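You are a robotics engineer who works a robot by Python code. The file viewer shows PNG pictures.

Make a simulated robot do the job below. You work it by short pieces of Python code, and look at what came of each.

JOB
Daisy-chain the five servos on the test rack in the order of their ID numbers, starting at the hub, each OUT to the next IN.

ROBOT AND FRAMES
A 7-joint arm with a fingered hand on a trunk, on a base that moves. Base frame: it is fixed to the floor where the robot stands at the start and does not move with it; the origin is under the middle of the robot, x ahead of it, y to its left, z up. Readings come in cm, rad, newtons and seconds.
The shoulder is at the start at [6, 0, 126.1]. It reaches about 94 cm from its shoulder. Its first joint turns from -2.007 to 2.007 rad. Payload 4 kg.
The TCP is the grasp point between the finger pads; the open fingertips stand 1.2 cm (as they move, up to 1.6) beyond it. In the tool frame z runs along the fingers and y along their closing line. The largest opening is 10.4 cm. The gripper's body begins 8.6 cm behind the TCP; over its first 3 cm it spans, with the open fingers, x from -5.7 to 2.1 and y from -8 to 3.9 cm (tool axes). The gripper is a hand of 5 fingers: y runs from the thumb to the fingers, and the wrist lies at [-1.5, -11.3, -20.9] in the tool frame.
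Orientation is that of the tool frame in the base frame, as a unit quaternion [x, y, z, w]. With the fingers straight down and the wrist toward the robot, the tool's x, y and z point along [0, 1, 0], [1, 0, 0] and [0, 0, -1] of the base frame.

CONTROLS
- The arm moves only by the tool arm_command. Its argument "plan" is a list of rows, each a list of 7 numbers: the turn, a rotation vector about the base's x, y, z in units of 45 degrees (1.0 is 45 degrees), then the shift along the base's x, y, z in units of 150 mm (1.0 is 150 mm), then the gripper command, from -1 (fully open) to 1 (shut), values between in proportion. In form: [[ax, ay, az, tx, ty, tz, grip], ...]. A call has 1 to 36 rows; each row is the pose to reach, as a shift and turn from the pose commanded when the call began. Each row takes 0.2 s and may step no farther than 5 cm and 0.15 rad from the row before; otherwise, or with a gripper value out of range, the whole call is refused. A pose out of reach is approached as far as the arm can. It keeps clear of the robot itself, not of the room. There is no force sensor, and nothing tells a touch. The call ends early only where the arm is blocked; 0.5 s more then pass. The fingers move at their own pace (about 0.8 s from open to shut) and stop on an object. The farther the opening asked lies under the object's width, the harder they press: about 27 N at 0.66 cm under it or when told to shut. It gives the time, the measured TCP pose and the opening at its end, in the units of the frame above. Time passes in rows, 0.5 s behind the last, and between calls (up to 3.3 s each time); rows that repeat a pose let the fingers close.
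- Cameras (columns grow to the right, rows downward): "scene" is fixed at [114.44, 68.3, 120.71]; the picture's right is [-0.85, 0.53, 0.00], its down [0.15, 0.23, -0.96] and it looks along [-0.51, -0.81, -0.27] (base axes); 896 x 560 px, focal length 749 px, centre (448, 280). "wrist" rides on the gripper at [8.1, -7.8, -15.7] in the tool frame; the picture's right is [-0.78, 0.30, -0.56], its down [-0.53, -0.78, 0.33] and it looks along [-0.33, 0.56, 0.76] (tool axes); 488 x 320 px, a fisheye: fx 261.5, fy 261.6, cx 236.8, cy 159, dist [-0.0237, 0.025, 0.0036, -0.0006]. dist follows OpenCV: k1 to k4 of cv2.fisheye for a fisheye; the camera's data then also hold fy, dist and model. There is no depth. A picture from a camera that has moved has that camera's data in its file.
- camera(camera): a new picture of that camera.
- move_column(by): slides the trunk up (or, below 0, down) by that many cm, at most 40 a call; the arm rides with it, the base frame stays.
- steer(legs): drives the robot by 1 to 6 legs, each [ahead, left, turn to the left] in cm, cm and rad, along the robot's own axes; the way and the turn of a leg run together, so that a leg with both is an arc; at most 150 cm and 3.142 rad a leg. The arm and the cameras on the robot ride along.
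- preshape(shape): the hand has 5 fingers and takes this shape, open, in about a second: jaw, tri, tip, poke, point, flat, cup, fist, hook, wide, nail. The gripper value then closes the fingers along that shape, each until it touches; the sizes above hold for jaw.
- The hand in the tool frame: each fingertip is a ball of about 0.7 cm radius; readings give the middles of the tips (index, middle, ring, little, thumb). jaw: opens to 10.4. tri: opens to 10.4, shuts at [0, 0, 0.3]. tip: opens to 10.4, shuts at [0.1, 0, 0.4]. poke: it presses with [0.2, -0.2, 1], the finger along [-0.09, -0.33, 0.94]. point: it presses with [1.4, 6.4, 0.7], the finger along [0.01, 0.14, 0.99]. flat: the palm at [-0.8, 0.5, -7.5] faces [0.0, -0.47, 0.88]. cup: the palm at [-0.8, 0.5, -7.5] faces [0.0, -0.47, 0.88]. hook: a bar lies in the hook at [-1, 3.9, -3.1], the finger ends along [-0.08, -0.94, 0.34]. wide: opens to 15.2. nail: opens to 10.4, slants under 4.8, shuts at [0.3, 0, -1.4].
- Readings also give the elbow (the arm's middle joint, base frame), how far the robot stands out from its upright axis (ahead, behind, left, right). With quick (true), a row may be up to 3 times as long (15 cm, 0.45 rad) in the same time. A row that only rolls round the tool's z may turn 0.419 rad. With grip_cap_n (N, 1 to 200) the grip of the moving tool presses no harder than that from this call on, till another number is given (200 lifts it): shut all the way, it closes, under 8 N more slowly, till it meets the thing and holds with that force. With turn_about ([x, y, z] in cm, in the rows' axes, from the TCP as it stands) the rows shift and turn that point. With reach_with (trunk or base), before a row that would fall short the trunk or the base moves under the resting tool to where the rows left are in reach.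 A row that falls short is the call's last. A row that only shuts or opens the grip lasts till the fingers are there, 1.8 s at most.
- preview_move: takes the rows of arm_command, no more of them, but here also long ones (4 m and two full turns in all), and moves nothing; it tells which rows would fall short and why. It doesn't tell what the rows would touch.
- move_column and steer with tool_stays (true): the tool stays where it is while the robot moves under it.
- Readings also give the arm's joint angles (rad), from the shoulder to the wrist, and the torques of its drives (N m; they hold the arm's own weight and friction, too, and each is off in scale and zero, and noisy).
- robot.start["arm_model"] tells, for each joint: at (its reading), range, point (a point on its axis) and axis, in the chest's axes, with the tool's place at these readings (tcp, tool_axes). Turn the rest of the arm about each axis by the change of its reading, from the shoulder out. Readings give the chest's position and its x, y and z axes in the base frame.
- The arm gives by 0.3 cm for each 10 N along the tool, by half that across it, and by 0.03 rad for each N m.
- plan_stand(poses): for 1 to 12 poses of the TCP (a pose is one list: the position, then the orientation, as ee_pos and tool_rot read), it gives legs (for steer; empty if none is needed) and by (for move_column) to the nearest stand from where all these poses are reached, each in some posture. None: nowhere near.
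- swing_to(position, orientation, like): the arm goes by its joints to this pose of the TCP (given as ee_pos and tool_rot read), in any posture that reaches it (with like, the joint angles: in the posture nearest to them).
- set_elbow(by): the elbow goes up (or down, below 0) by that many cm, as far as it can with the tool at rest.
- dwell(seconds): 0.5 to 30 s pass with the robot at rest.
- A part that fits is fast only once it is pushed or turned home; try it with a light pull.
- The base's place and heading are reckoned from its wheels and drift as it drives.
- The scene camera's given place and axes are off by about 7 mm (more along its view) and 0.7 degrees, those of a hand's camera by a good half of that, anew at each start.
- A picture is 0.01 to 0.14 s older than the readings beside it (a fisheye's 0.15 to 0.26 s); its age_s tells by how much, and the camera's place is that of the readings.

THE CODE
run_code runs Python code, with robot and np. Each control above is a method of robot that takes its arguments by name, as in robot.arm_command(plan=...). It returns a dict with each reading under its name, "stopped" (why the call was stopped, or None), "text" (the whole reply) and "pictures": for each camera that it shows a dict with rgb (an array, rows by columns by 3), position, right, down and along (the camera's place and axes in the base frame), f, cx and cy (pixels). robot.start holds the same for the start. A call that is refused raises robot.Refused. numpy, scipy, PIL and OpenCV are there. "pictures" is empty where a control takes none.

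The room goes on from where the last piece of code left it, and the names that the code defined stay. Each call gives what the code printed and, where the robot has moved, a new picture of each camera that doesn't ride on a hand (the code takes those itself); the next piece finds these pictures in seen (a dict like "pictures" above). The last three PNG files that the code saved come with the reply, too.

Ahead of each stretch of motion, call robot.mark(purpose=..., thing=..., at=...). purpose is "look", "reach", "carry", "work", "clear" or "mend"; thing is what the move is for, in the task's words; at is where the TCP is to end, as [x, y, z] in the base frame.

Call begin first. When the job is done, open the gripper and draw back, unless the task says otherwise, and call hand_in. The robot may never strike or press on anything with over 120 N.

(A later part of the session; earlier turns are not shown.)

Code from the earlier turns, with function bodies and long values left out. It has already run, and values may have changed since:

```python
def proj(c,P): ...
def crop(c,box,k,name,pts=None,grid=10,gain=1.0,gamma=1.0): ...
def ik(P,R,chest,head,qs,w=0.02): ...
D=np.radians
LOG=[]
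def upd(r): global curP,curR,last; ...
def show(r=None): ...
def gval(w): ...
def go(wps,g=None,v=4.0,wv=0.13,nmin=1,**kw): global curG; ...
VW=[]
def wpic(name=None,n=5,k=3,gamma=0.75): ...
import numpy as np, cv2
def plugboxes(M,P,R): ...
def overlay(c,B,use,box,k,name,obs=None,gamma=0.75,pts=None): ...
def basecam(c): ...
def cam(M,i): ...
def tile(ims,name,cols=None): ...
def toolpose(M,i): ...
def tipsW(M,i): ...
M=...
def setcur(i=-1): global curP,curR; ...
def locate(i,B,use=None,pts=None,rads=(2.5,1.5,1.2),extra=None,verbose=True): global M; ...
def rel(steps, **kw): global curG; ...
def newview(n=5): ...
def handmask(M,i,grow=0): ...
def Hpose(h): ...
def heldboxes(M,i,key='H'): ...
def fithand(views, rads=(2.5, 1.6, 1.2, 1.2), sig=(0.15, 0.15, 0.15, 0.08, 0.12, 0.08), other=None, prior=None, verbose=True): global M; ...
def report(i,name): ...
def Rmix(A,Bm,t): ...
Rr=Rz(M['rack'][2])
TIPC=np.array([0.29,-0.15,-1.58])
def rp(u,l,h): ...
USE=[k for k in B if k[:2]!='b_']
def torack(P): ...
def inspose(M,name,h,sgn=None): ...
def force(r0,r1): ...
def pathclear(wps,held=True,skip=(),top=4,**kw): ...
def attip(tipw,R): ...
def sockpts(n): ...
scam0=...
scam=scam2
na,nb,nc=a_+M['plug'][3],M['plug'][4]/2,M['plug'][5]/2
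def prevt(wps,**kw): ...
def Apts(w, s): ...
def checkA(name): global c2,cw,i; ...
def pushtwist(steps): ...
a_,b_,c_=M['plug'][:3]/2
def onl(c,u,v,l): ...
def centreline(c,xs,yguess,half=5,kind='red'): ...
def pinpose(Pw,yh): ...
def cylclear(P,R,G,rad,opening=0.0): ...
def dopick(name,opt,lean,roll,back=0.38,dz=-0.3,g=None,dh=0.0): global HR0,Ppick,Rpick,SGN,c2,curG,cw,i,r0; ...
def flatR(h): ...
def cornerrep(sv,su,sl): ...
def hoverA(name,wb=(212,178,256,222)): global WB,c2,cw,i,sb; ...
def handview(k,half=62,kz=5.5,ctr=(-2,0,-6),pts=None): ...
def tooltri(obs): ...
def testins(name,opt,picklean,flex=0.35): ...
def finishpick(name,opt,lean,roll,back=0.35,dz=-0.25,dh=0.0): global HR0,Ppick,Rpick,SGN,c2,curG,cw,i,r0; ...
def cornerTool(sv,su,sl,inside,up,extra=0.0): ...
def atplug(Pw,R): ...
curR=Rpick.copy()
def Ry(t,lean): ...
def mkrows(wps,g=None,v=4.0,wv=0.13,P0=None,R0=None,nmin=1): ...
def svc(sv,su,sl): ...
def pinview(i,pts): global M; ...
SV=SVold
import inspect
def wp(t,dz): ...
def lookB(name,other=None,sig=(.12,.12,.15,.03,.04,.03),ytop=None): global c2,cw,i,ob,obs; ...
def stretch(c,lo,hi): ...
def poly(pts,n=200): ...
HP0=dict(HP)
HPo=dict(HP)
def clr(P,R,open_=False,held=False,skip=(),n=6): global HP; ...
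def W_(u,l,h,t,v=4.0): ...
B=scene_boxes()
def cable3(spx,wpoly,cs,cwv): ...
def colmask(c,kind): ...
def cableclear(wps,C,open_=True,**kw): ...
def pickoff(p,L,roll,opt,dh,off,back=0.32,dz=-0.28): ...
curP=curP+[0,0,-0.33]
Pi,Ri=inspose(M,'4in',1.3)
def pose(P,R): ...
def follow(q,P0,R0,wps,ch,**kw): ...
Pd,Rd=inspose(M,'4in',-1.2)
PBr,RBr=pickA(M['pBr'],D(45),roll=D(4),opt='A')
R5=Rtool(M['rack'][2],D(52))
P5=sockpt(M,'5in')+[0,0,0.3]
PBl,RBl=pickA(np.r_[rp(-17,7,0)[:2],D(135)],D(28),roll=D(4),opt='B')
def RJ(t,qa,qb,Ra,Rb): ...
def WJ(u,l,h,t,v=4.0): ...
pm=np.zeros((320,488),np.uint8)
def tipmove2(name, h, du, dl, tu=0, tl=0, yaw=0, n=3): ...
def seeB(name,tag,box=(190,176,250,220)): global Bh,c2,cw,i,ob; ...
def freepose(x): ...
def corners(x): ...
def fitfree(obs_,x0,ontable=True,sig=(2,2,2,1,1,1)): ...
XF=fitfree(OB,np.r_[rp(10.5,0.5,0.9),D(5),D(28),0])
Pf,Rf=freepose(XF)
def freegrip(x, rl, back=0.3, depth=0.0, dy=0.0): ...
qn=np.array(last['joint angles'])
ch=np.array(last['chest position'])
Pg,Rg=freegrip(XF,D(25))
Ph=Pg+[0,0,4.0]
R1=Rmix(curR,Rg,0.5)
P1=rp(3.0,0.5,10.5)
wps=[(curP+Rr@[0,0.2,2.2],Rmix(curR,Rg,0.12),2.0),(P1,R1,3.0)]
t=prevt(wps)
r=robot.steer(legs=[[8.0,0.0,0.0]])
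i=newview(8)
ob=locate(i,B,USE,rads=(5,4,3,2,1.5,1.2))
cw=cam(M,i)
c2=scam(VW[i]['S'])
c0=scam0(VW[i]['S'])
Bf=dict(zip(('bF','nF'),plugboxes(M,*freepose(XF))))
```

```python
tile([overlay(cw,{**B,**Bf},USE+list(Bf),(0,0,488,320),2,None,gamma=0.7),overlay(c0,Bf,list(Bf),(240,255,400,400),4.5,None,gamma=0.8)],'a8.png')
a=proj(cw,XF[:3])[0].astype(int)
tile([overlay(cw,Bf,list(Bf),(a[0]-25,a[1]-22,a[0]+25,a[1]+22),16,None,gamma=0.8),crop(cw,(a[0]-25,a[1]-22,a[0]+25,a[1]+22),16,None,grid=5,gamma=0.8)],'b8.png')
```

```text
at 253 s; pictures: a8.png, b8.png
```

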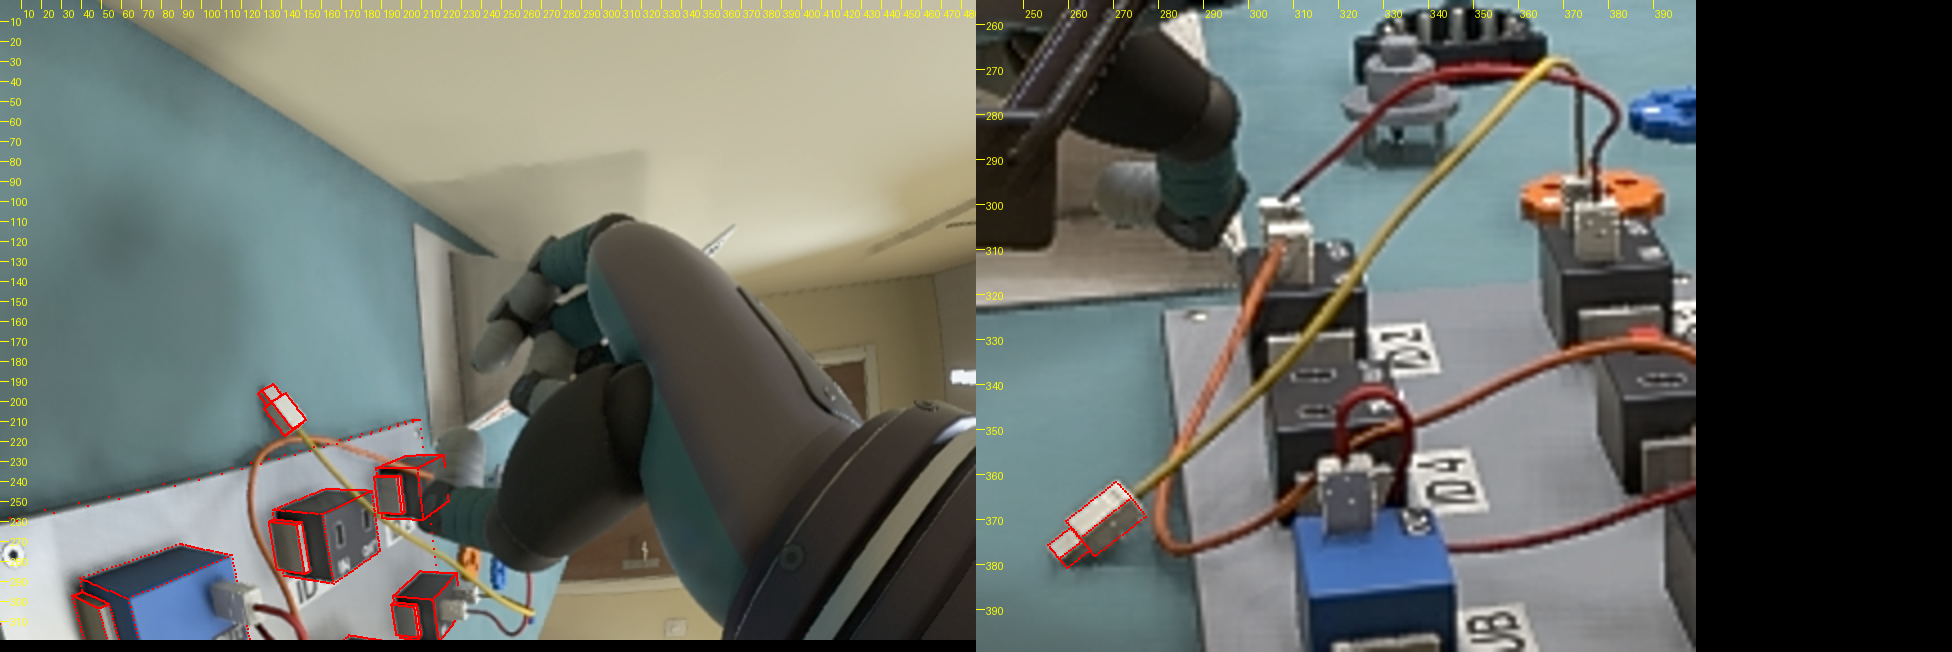

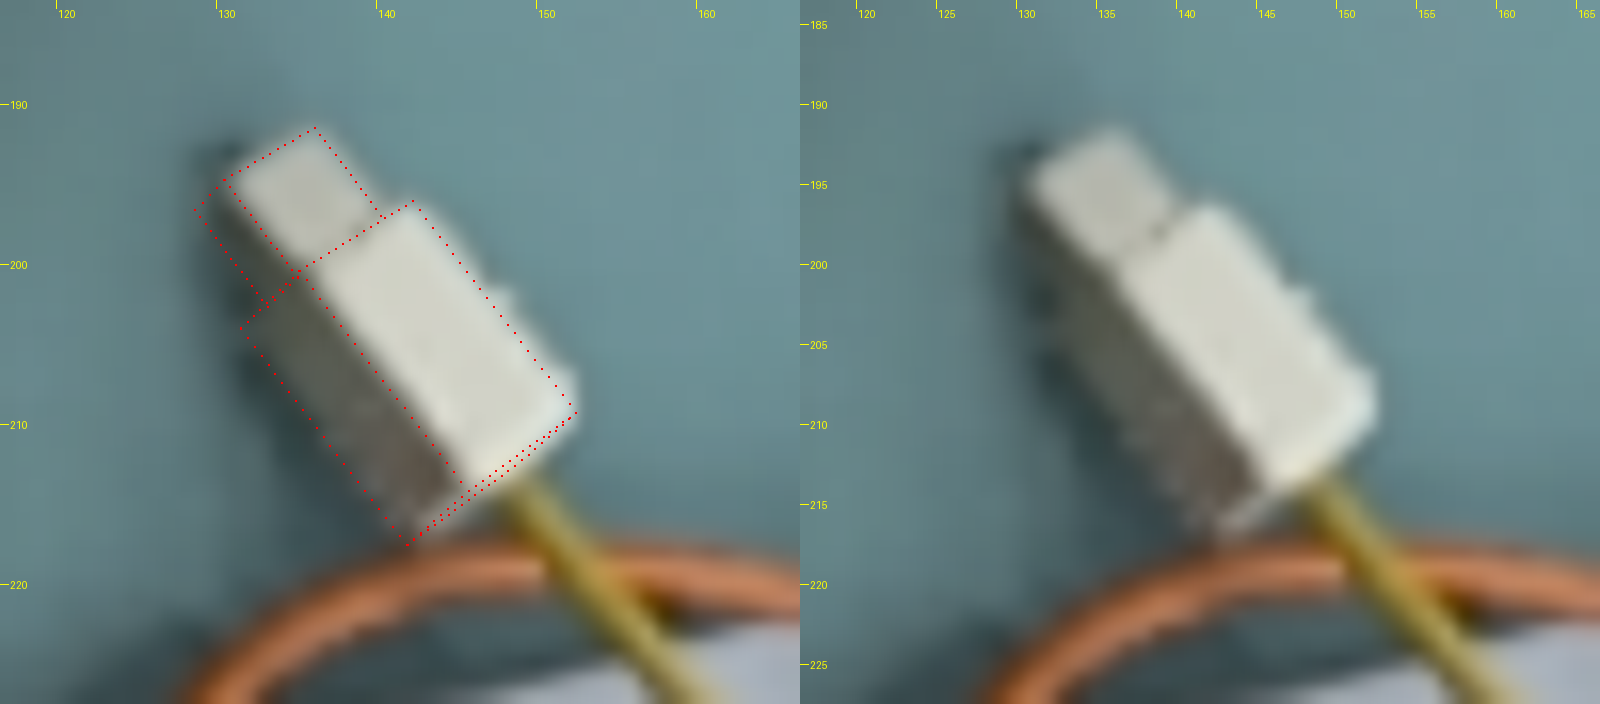

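```python
OC=cable3([(300,324),(292,341),(285,356),(281,366),(282,375),(290,377),(303,370)],[(215,237),(195,230),(175,223),(152,219),(137,221),(127,231),(125,248),(128,268),(135,285)],c2,cw)
YC=cable3([(277,363),(290,353),(303,341),(315,326),(330,308),(345,289),(360,272)],[(149,215),(160,229),(175,245),(190,258),(210,271),(235,289),(262,305)],c2,cw)
setcur(i); Pg,Rg=freegrip(XF,D(25),back=0.3,depth=0.0)
cableclear([(Pg+[0,0,3],Rg),(Pg,Rg)],OC); cableclear([(Pg+[0,0,3],Rg),(Pg,Rg)],YC)
wps=[(Pg+[0,0,6.0],Rmix(curR,Rg,0.8),3.0),(Pg+[0,0,3.3],Rg,2.0),(Pg+[0,0,1.3],Rg,1.0)]
t=prevt(wps+[(Pg,Rg)]); print(t); HP=HPo; pathclear(wps,held=False); HP=HP0
```

```text
[ 6.1 -8.7  2.9] 0.7 | [ 8.  11.6  8.2] 0.1 | [8.7 8.9 5.6] 0.3 | [9.1 5.9 3.3] 0.3 | [ 9.  -1.7 -1.1] 0.4 | [8.2 3.7 0.9] 0.3 | [6.8 5.6 2.4] 0.3 | 
[9.5 0.2 1.3] 0.6 | [ 7.9 -0.3  2.2] 0.4 | [ 6.3 -0.8  3.4] 0.5 | [ 4.8 -1.1  5.1] 0.4 | [ 2.8 -2.3  6.8] 0.3 | [ 0.9 -2.6  9. ] 0.3 | [-1.2 -4.3 10.5] 0.7 | 
cable [('thumb', (-0.2, 8)), ('tip', (-0.0, 8)), ('tmp', (0.4, 8)), ('ltip', (0.4, 8)), ('ldip', (0.7, 8)), ('rpip', (0.8, 8))]
cable [('lpip', (0.3, 8)), ('mdip', (0.5, 8)), ('rdip', (0.5, 8)), ('ldip', (0.6, 8)), ('idx', (1.1, 8)), ('rpip', (1.3, 8))]
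(9, 'every row is in reach')
rows 9 [('thumb', (1.2, 'plate', 9)), ('rdip', (1.3, 's4', 9)), ('idx', (1.5, 'table', 9)), ('rpip', (1.5, 's4', 9)), ('dip', (1.6, 'table', 9)), ('lpip', (1.6, 's4', 9))]
at 253 s; pictures: scene
```

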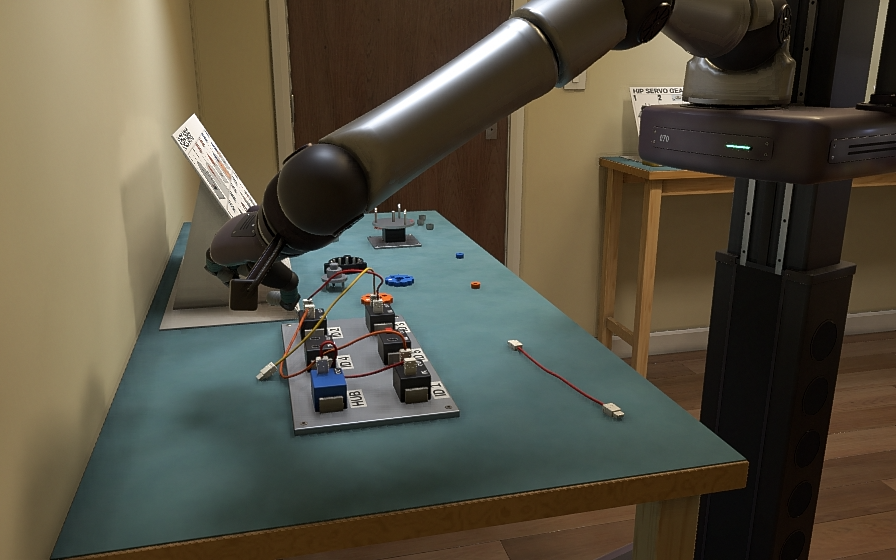

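```python
r=go(wps); r0=LOG[-1]
i=newview(2); i=newview(8); ob=locate(i,B,USE,rads=(4,3,2,1.5,1.2)); cw=cam(M,i); c2=scam(VW[i]['S']); c0=scam0(VW[i]['S'])
tile([overlay(cw,{**B,**Bf},USE+list(Bf),(0,0,488,320),2,None,gamma=0.7,obs=ob),overlay(c0,Bf,list(Bf),(235,320,335,400),8,None,gamma=0.7)],'a9.png')
a=proj(cw,XF[:3])[0].astype(int)
tile([overlay(cw,Bf,list(Bf),(a[0]-35,a[1]-32,a[0]+35,a[1]+26),13,None,gamma=0.8),crop(cw,(a[0]-35,a[1]-32,a[0]+35,a[1]+26),13,None,grid=5,gamma=0.8)],'b9.png')
print('balls',(tipsW(M,i)-Pf)@Rf)
```

```text
t 255.8 stopped None pos [88.61, -12.13, 85.9] rot [0.999, -0.007, -0.044, 0.017] w 2.25 tips [0.26, 1.88, -1.45] [0.27, -1.88, -1.5]
  q [-0.175, 1.548, -0.496, 0.712, -0.188, 1.07, 1.775] tau [-0.93, -24.33, -3.65, -4.78, -0.69, 0.13, 0.01] elbow [60.64, 6.06, 126.01] chest [20.25, 0.19, 125.42]
  rows 9 err [-0.19 -0.23 -0.05] [-0.2  -0.22 -0.04]
view 197 n 61 rms 0.69 corr [-0.183 -0.039 -0.045  0.001 -0.    -0.   ] tool [ 88.8   -12.075  85.83 ]
balls [[-0.865 -2.237  0.892]
 [-0.874  1.524  0.923]]
at 256 s; pictures: scene, a9.png, b9.png
```

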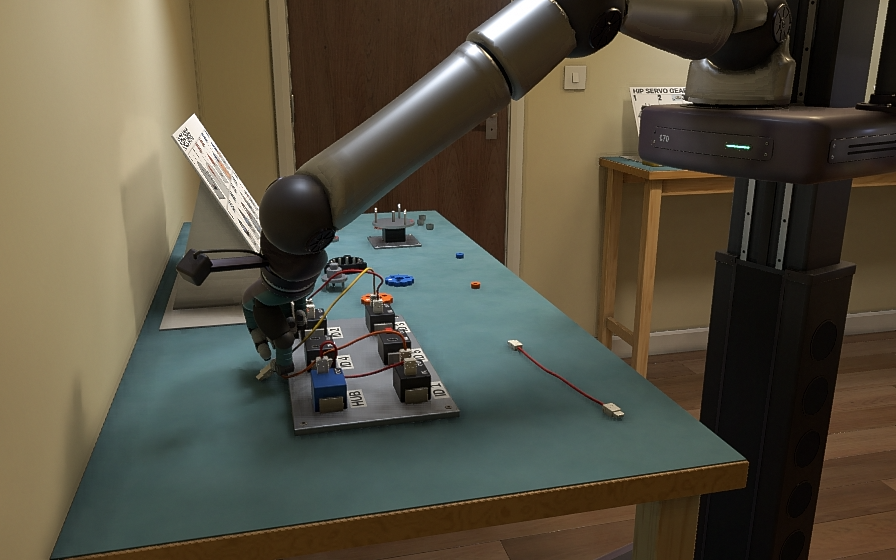

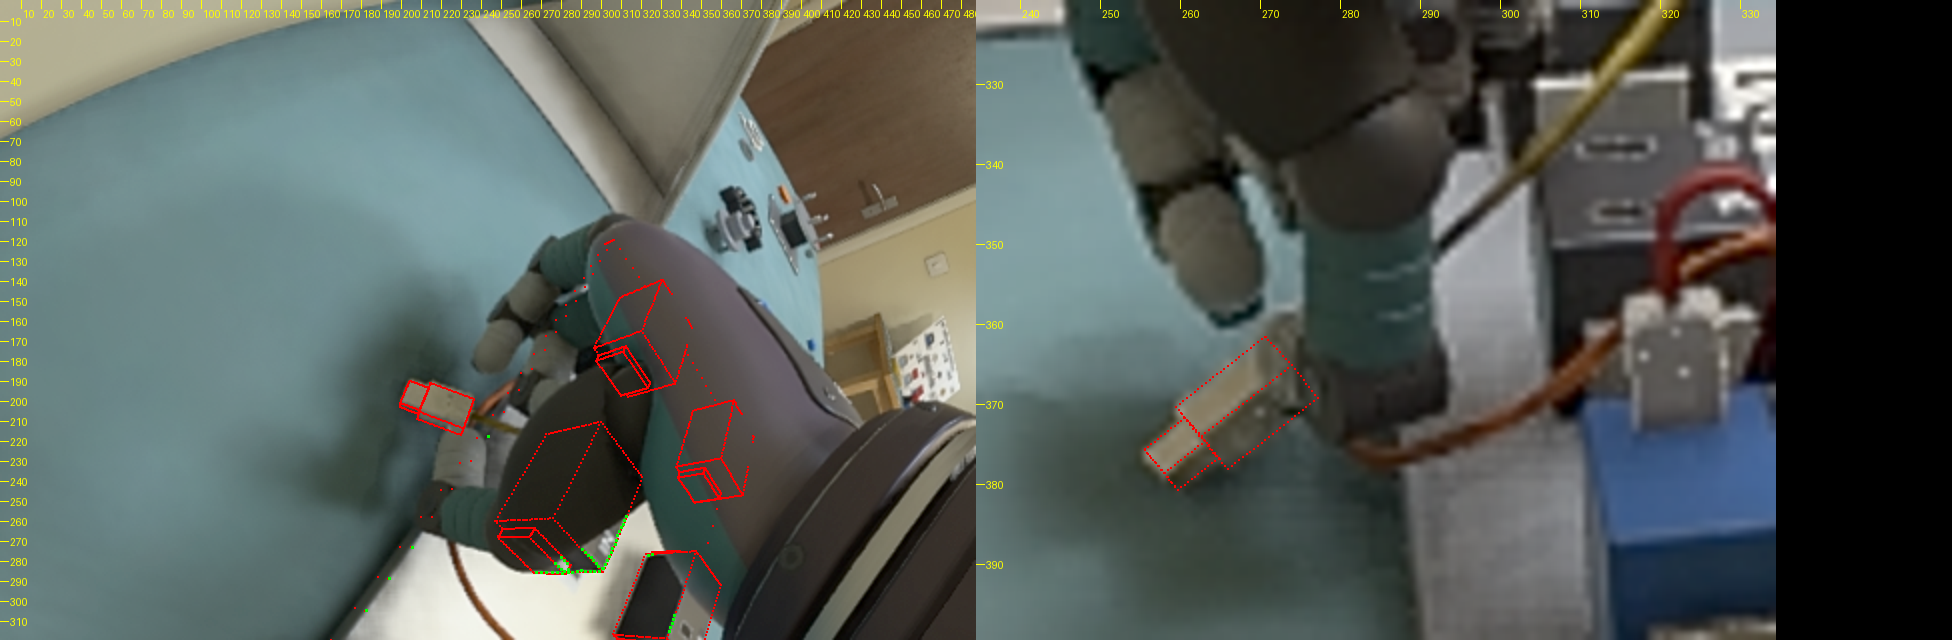

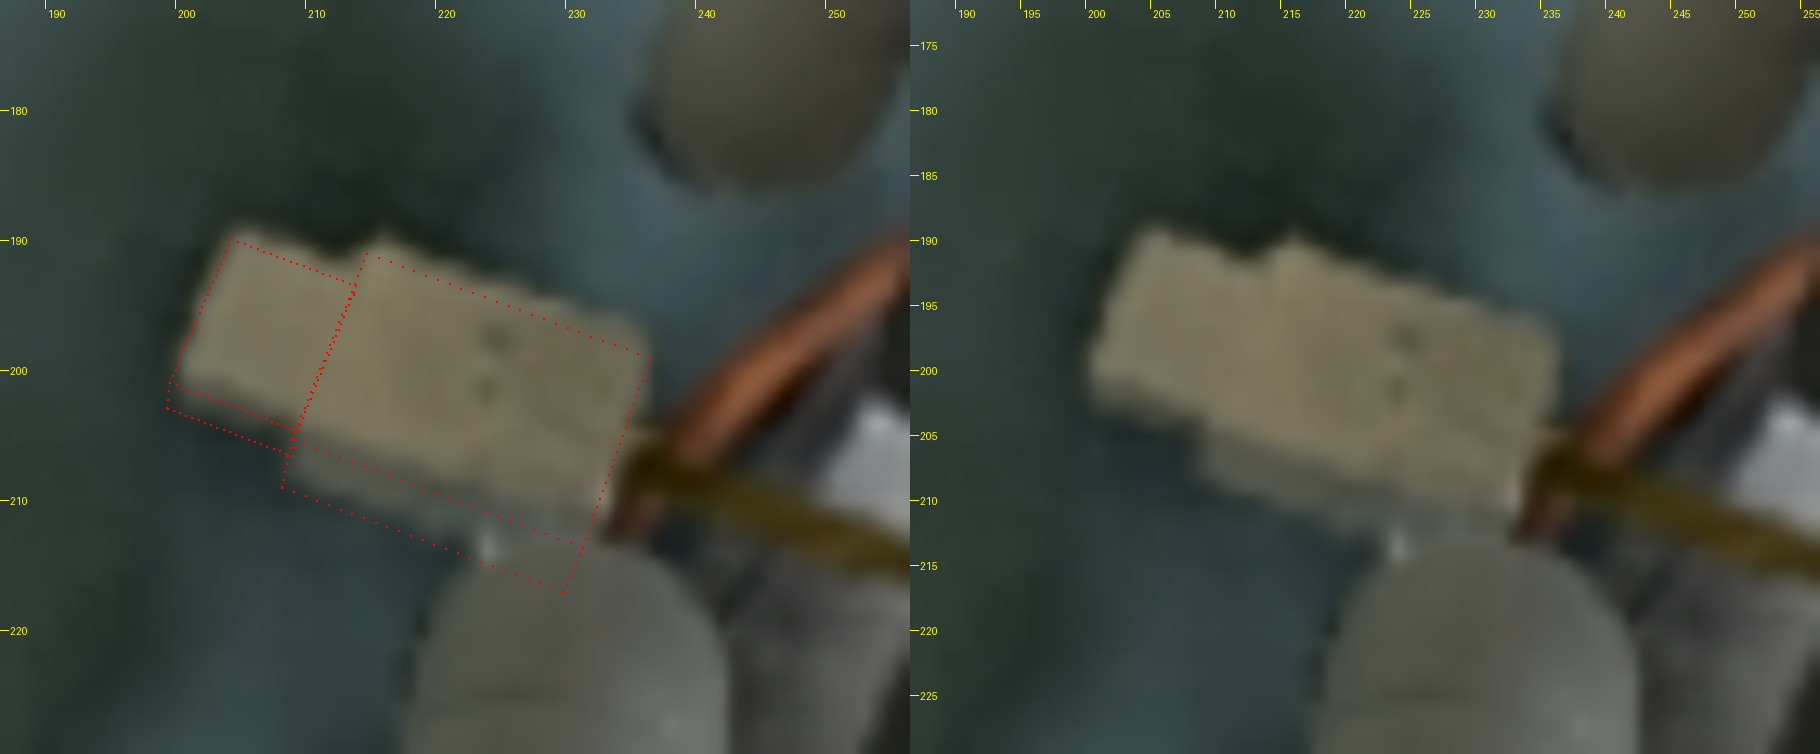

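```python
pinview(i,[(Pf+Rf@[na,-nb,nc],(204.3,188.9)),(Pf+Rf@[na,nb,nc],(200.2,200.2)),(Pf+Rf@[a_,-b_,c_],(215.2,189.6)),(Pf+Rf@[a_,b_,-c_],(208.6,208.3)),(Pf+Rf@[-a_,-b_,c_],(236.8,197.0))])
bl=(tipsW(M,i)-Pf)@Rf; print(bl); d=Rf@(np.array([-0.3,0.0,-0.1])-bl.mean(0)); print(Rr.T@d)
r=rel([(np.r_[d[:2]*0.8,d[2]*0.3],None,None),(np.r_[d[:2],d[2]*0.65],None,None),(d,None,None)]); print(force(r0,LOG[-1]))
i=newview(2); i=newview(8); M['v%d'%i]=M['v%d'%(i-2)].copy(); cw=cam(M,i); c0=scam0(VW[i]['S'])
tile([overlay(cw,Bf,list(Bf),(192,165,267,230),12,None,gamma=0.7),overlay(c0,Bf,list(Bf),(240,335,315,395),12,None,gamma=0.6)],'b10.png')
print('balls',(tipsW(M,i)-Pf)@Rf)
```

```text
res [ 0.3 -0.1 -0.3 -0.3 -0.1  0.3 -0.  -0.3  0.1  0.9]
[[-0.87  -2.18   0.815]
 [-0.874  1.58   0.85 ]]
[-0.055  0.261 -1.102]
t 256.7 stopped None pos [88.68, -11.93, 84.89] rot [0.999, -0.007, -0.045, 0.016] w 2.29 tips [0.26, 1.88, -1.45] [0.27, -1.88, -1.5]
  q [-0.171, 1.576, -0.496, 0.682, -0.187, 1.075, 1.784] tau [0.16, -21.91, -2.56, -4.9, -0.45, 0.17, -0.03] elbow [60.76, 5.88, 125.34] chest [20.24, 0.19, 125.42]
(array([-2.1  ,  1.325,  5.248]), np.float64(3.6334362871413792))
balls [[-0.223 -1.903  0.014]
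 [-0.226  1.857  0.058]]
at 257 s; pictures: scene, b10.png
```

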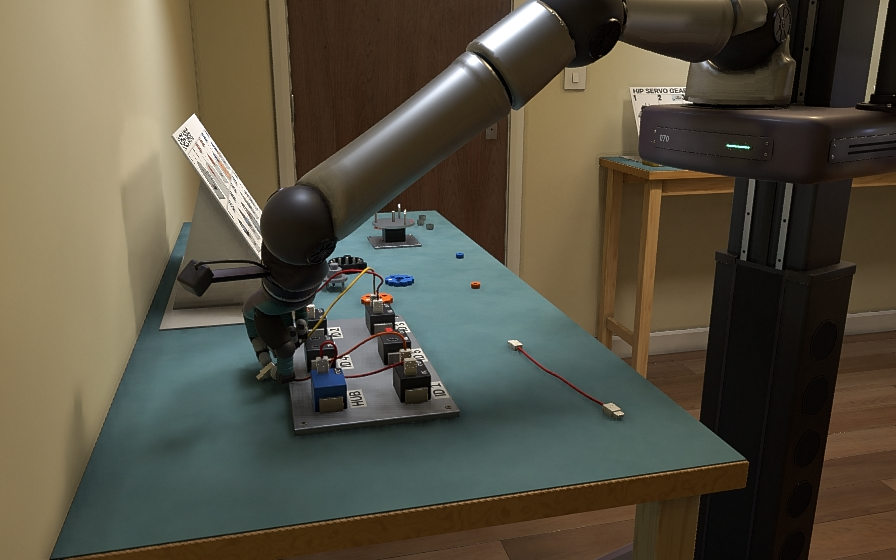

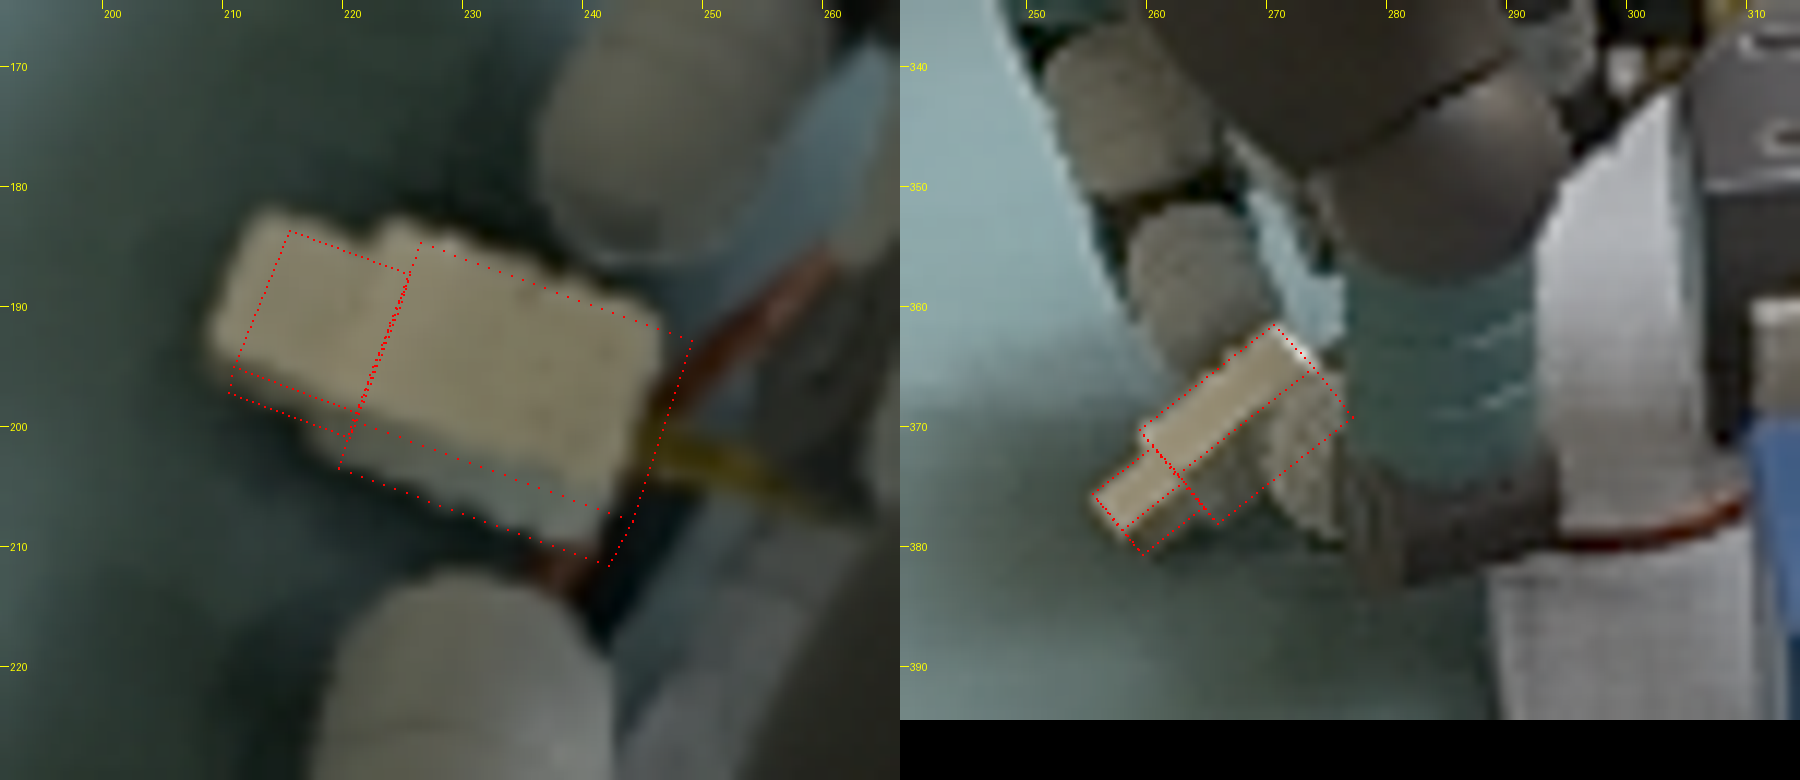

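```python
pinview(i,[(Pf+Rf@[na,-nb,nc],(213.2,181.6)),(Pf+Rf@[na,nb,nc],(208.4,193.0)),(Pf+Rf@[a_,-b_,c_],(224.0,182.2)),(Pf+Rf@[a_,b_,-c_],(217.0,201.8)),(Pf+Rf@[-a_,-b_,c_],(246.9,190.3))])
bl=(tipsW(M,i)-Pf)@Rf; print(bl); d=Rf@[0.15,-0.05,-0.06]; print(Rr.T@d)
r=rel([(d,None,None),(d,None,1.0)],grip_cap_n=24)
r=rel([([0,0,0],None,1.0)]*2,grip_cap_n=26); print(force(r0,LOG[-1]))
Pt,Rt=toolpose(M,i); HR0=Rt.T@Rf; M['H']=np.r_[TIPC+[0,-0.1,0]+HR0@[0.35,0,-0.15],0,0,0]; SGN=np.sign(HR0[1,1]); sy=SGN
i=newview(2); i=newview(8); M['v%d'%i]=M['v%d'%(i-2)].copy(); cw=cam(M,i); c0=scam0(VW[i]['S']); Bh=heldboxes(M,i)
tile([overlay(cw,Bh,list(Bh),(192,165,267,230),12,None,gamma=0.6),overlay(c0,Bf,list(Bf),(240,335,315,395),12,None,gamma=0.6)],'b11.png')
```

```text
res [-0.1 -0.1 -0.  -0.1  0.1  0.3  0.2 -0.4 -0.1  0.5]
[[-0.43  -1.873 -0.105]
 [-0.434  1.887 -0.06 ]]
[ 0.111 -0.022 -0.126]
t 258.5 stopped None pos [88.7, -11.81, 84.65] rot [0.999, -0.007, -0.045, 0.017] w 0.43 tips [0.44, 0.75, -1.56] [0.21, -1.29, -1.42]
  q [-0.168, 1.585, -0.496, 0.67, -0.187, 1.08, 1.784] tau [-0.34, -23.44, -3.63, -4.57, -0.68, 0.27, -0.04] elbow [60.55, 5.7, 124.89] chest [20.26, 0.19, 125.42]
t 259.3 stopped None pos [88.71, -11.81, 84.66] rot [0.999, -0.007, -0.045, 0.017] w 0.36 tips [0.4, 0.69, -1.39] [0.37, -1.19, -1.38]
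  q [-0.169, 1.583, -0.496, 0.67, -0.187, 1.08, 1.784] tau [-0.29, -23.56, -3.33, -4.68, -0.64, 0.23, -0.01] elbow [60.26, 5.7, 125.13] chest [20.26, 0.19, 125.42]
(array([-0.393,  0.713,  1.518]), np.float64(1.1935047577364146))
at 259 s; pictures: scene, b11.png
```

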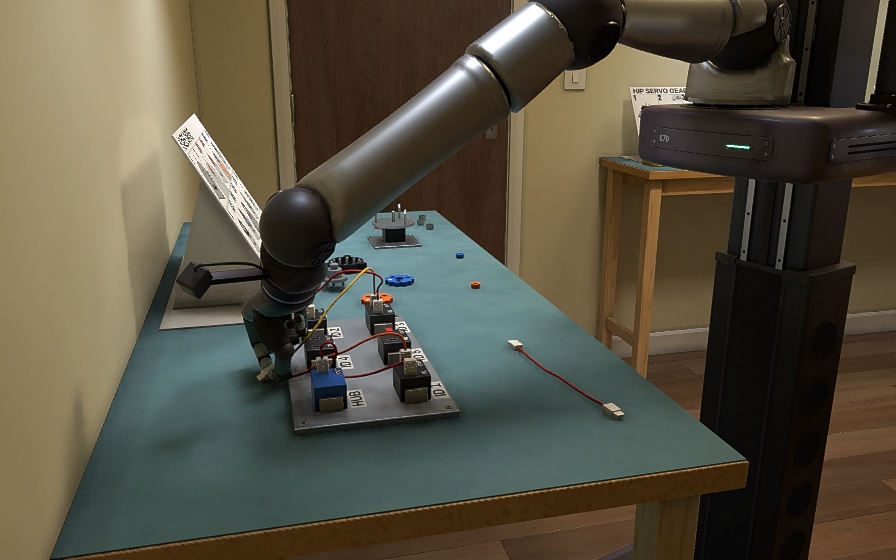

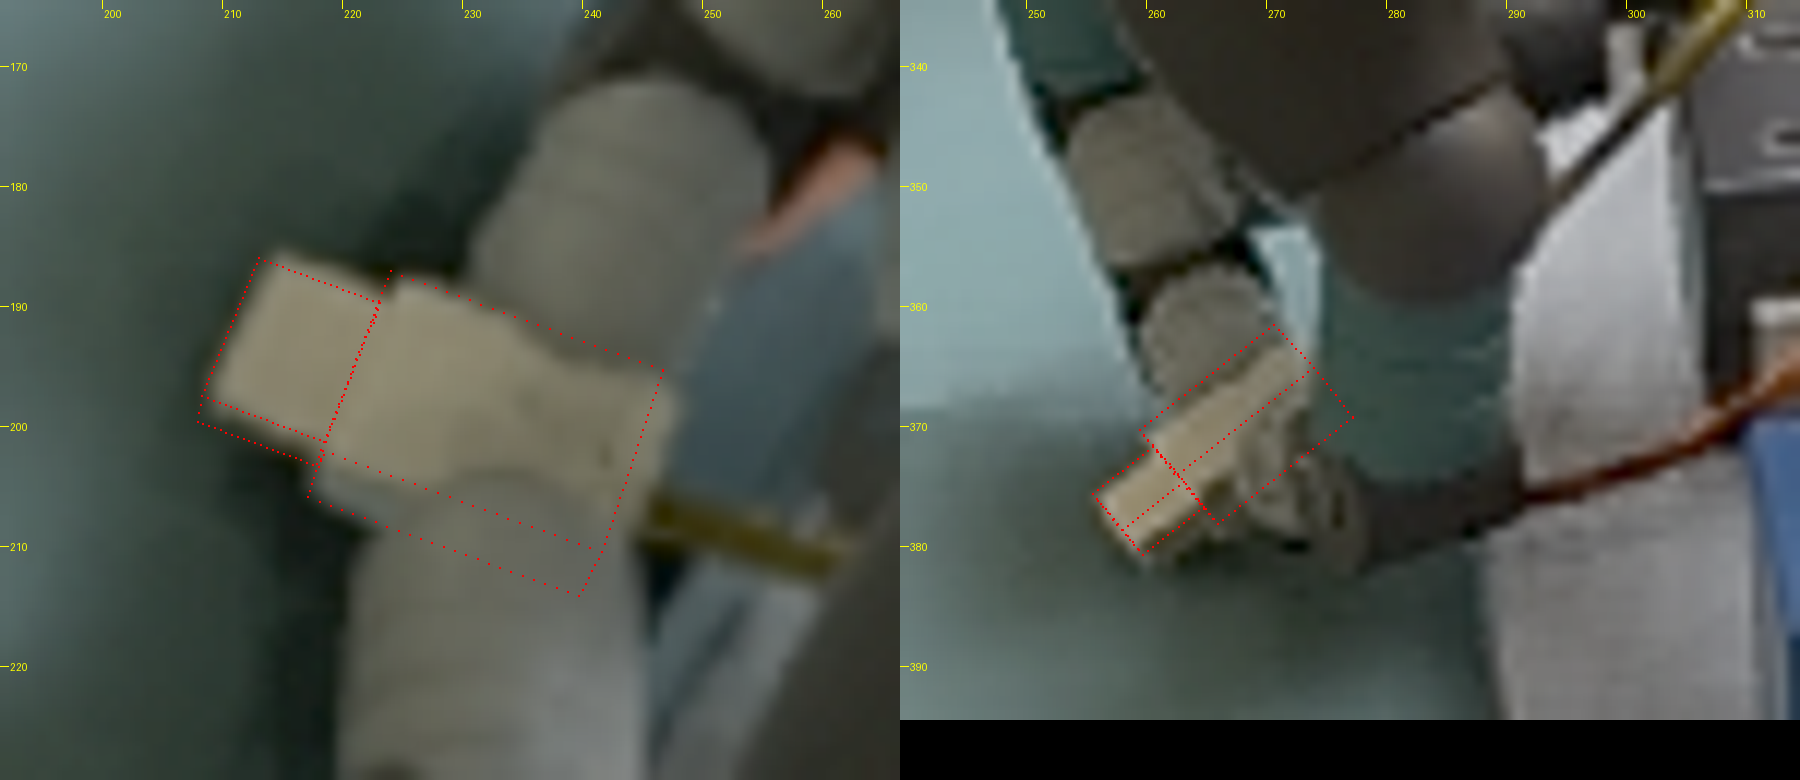

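```python
robot.mark(purpose='carry',thing='left plug of the yellow cable to ID4 IN',at=[float(x) for x in curP+[0,0,2.2]])
r=rel([([0,0,0.7],None,None),([0,0,1.5],None,None),([0,0,2.2],None,None)]); print(force(r0,LOG[-1]))
i=newview(2); i=newview(8); M['v%d'%i]=M['v%d'%(i-2)].copy(); cw=cam(M,i); c0=scam0(VW[i]['S']); Bh=heldboxes(M,i)
tile([overlay(cw,Bh,list(Bh),(185,155,285,255),8,None,gamma=0.6),overlay(c0,Bh,list(Bh),(235,315,335,395),10,None,gamma=0.6)],'b12.png')
```

```text
t 260.3 stopped None pos [88.69, -11.92, 86.9] rot [0.999, -0.007, -0.044, 0.017] w 0.32 tips [0.4, 0.69, -1.39] [0.31, -1.31, -1.47]
  q [-0.18, 1.529, -0.497, 0.726, -0.188, 1.075, 1.77] tau [-0.64, -23.87, -3.78, -5.14, -0.74, 0.32, -0.06] elbow [60.77, 5.99, 127.04] chest [20.25, 0.19, 125.42]
(array([-0.74 ,  0.573,  0.893]), np.float64(0.33173378223792704))
at 260 s; pictures: scene, b12.png
```

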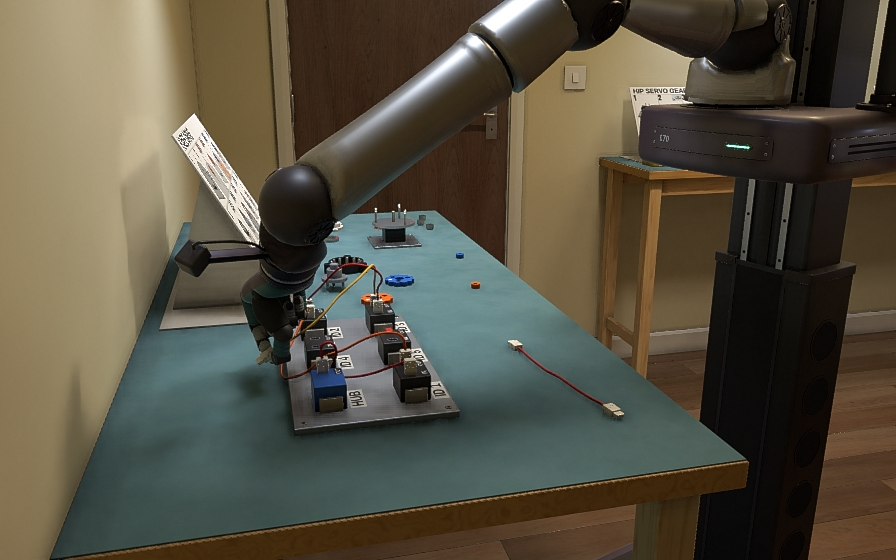

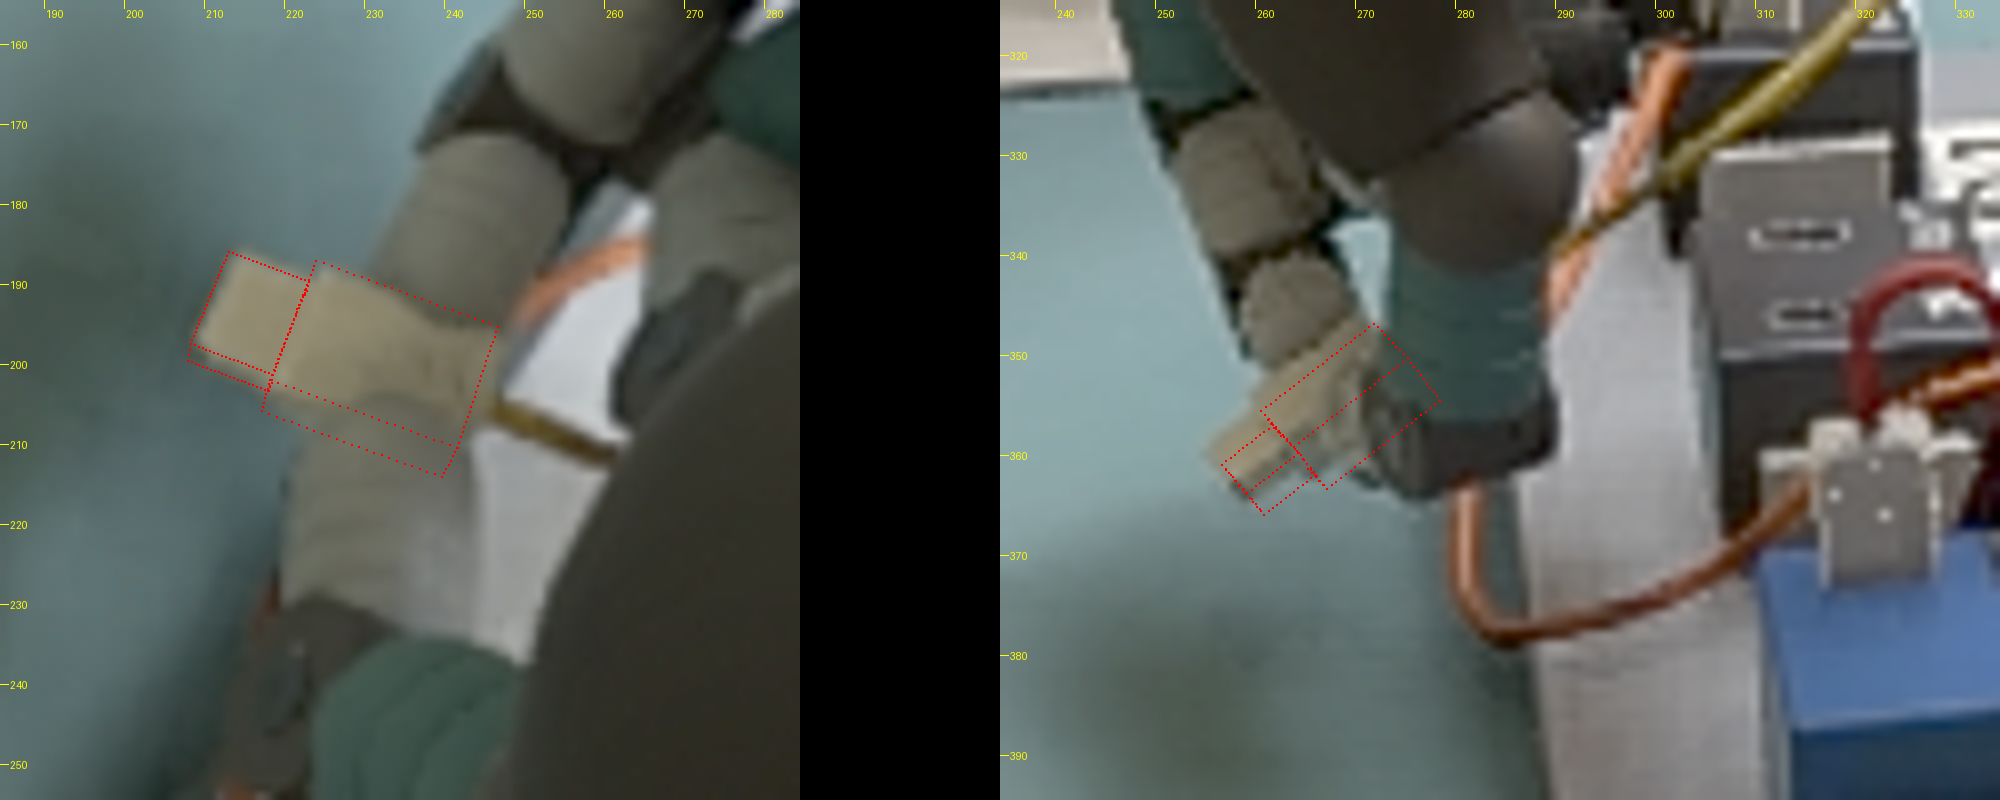

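```python
obs=fithand([(i,'w',handmask(M,i,0))],rads=(2.0,1.5,1.2,1.2),sig=(.15,.15,.12,.05,.06,.06)); p_,r_=Hpose(M['H']); print('pinch',r_.T@(TIPC-p_))
qn=np.array(last['joint angles']); ch=np.array(last['chest position']); setcur(i)
Pi,Ri=inspose(M,'4in',1.2); Pd,Rd=inspose(M,'4in',-1.2); print(torack(Pi)); print(Rr.T@Ri)
qh,e=ik(Pi,Ri,ch,0.0,np.array([-0.55,1.6,-0.65,1.1,-0.7,0.8,0.85])); print(qh.round(2),e)
wps=[WJ(10.0,0.9,5.5,0.06,2.5),WJ(8.6,1.0,8.0,0.3,2.5),WJ(6.6,1.2,8.6,0.6),WJ(5.2,1.3,8.0,0.88),(Pi+[0,0,0.7],Ri,2.0),(Pi,Ri,1.2)]
print(follow(qn,curP,curR,wps+[(Pd,Rd)],ch)[1])
pathclear(wps,skip=('idx','thumb'),wv=0.14); t=prevt(wps+[(Pd,Rd)],wv=0.14); print(t); print(clr(Pd,Rd,skip=('idx','thumb')))
assert 'every' in t[1]
robot.mark(purpose='carry',thing='left plug of the yellow cable to ID4 IN',at=[float(x) for x in Pi])
r=go(wps,wv=0.14)
i=newview(2); i=newview(16); ob=locate(i,B,USE,extra=pm>0,rads=(4,3,2,1.5,1.2)); cw=cam(M,i); c2=scam(VW[i]['S']); Bh=heldboxes(M,i); report(i,'4in'); print('cam',torack(cw['position']))
```

```text
H [ 0.612 -0.43  -1.617] [-3.1  2.1  0.2] sd [0.043 0.056 0.115] [1.9 3.2 1.7] n 52 rms 0.75 tip [ 2.015 -0.396 -1.021]
pinch [-0.275 -0.278 -0.173]
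[ 5.247 -0.455  6.185]
[[-0.003  0.999 -0.052]
 [ 0.391 -0.047 -0.919]
 [-0.92  -0.022 -0.391]]
[-0.55  1.59 -0.71  1.08 -0.69  0.87  0.94] 1.9606273118102264e-06
q [-0.5   1.62 -0.62  1.02 -0.79  0.91  0.99] max q2 1.62 max|q6| 1.07 max|q5| 0.79 err 0.00
rows 13 [('nose', (1.2, 's4', 13)), ('plug', (2.2, 's4', 13)), ('dip', (2.4, 's4', 13)), ('cam', (2.7, 'plate', 13)), ('tip', (2.9, 's4', 13)), ('thenar', (3.2, 'b_hub', 13))]
(13, 'every row is in reach')
[('cam', 0.6, 'plate'), ('tip', 0.9, 's4'), ('dip', 1.1, 's4'), ('palm', 1.4, 'b_hub'), ('mdip', 1.6, 's4'), ('thenar', 1.6, 'shub')]
t 263.4 stopped None pos [84.36, -11.37, 91.5] rot [0.684, 0.478, -0.46, 0.305] w 0.32 tips [0.36, 0.67, -1.55] [0.31, -1.31, -1.47]
  q [-0.524, 1.559, -0.644, 1.072, -0.771, 0.901, 0.965] tau [0.06, -21.35, -5.97, -3.16, -0.79, 0.72, 0.02] elbow [56.44, 17.24, 125.9] chest [20.24, 0.25, 125.42]
  rows 13 err [ 0.26 -0.05  0.21] [ 0.03 -0.01 -0.42]
view 205 n 453 rms 1.03 corr [-0.055 -0.113 -0.097 -0.007  0.007 -0.003] tool [ 84.348 -11.197  91.566]
tip - socket (u,l,h) [0.217 0.179 1.456] axis tilt u,l [ 0.  -0.7] yaw -0.6
cam [-1.044 17.459  5.677]
at 263 s; pictures: scene
```

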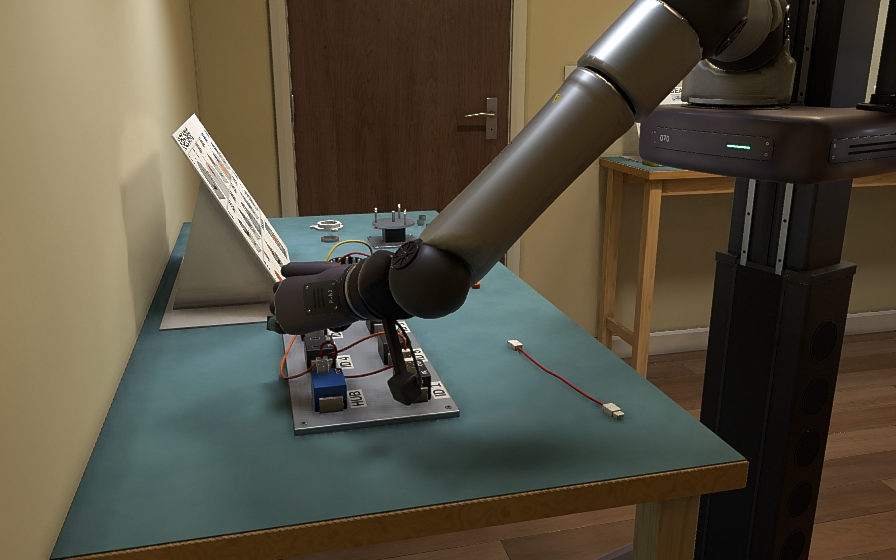

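```python
tile([overlay(stretch(cw,20,130),{**B,**Bh},list(Bh)+['s4'],(180,170,252,222),13,None,gamma=1,pts=proj(cw,sockpts('4in'))),overlay(stretch(c2,15,110),{**B,**Bh},list(Bh)+['s4'],(300,322,336,356),20,None,gamma=1,pts=proj(c2,sockpts('4in')))],'a13.png')
tile([crop(stretch(cw,20,120),(200,178,252,214),19,None,grid=2),crop(stretch(c2,15,110),(304,326,330,350),29,None,grid=2)],'b13.png')
tile([overlay(cw,B,USE,(0,0,488,320),2,None,gamma=0.7,obs=ob),crop(c2,(260,230,500,430),3.2,None,grid=50,gamma=0.8)],'c13.png')
```

```text
at 263 s; pictures: a13.png, b13.png, c13.png
```

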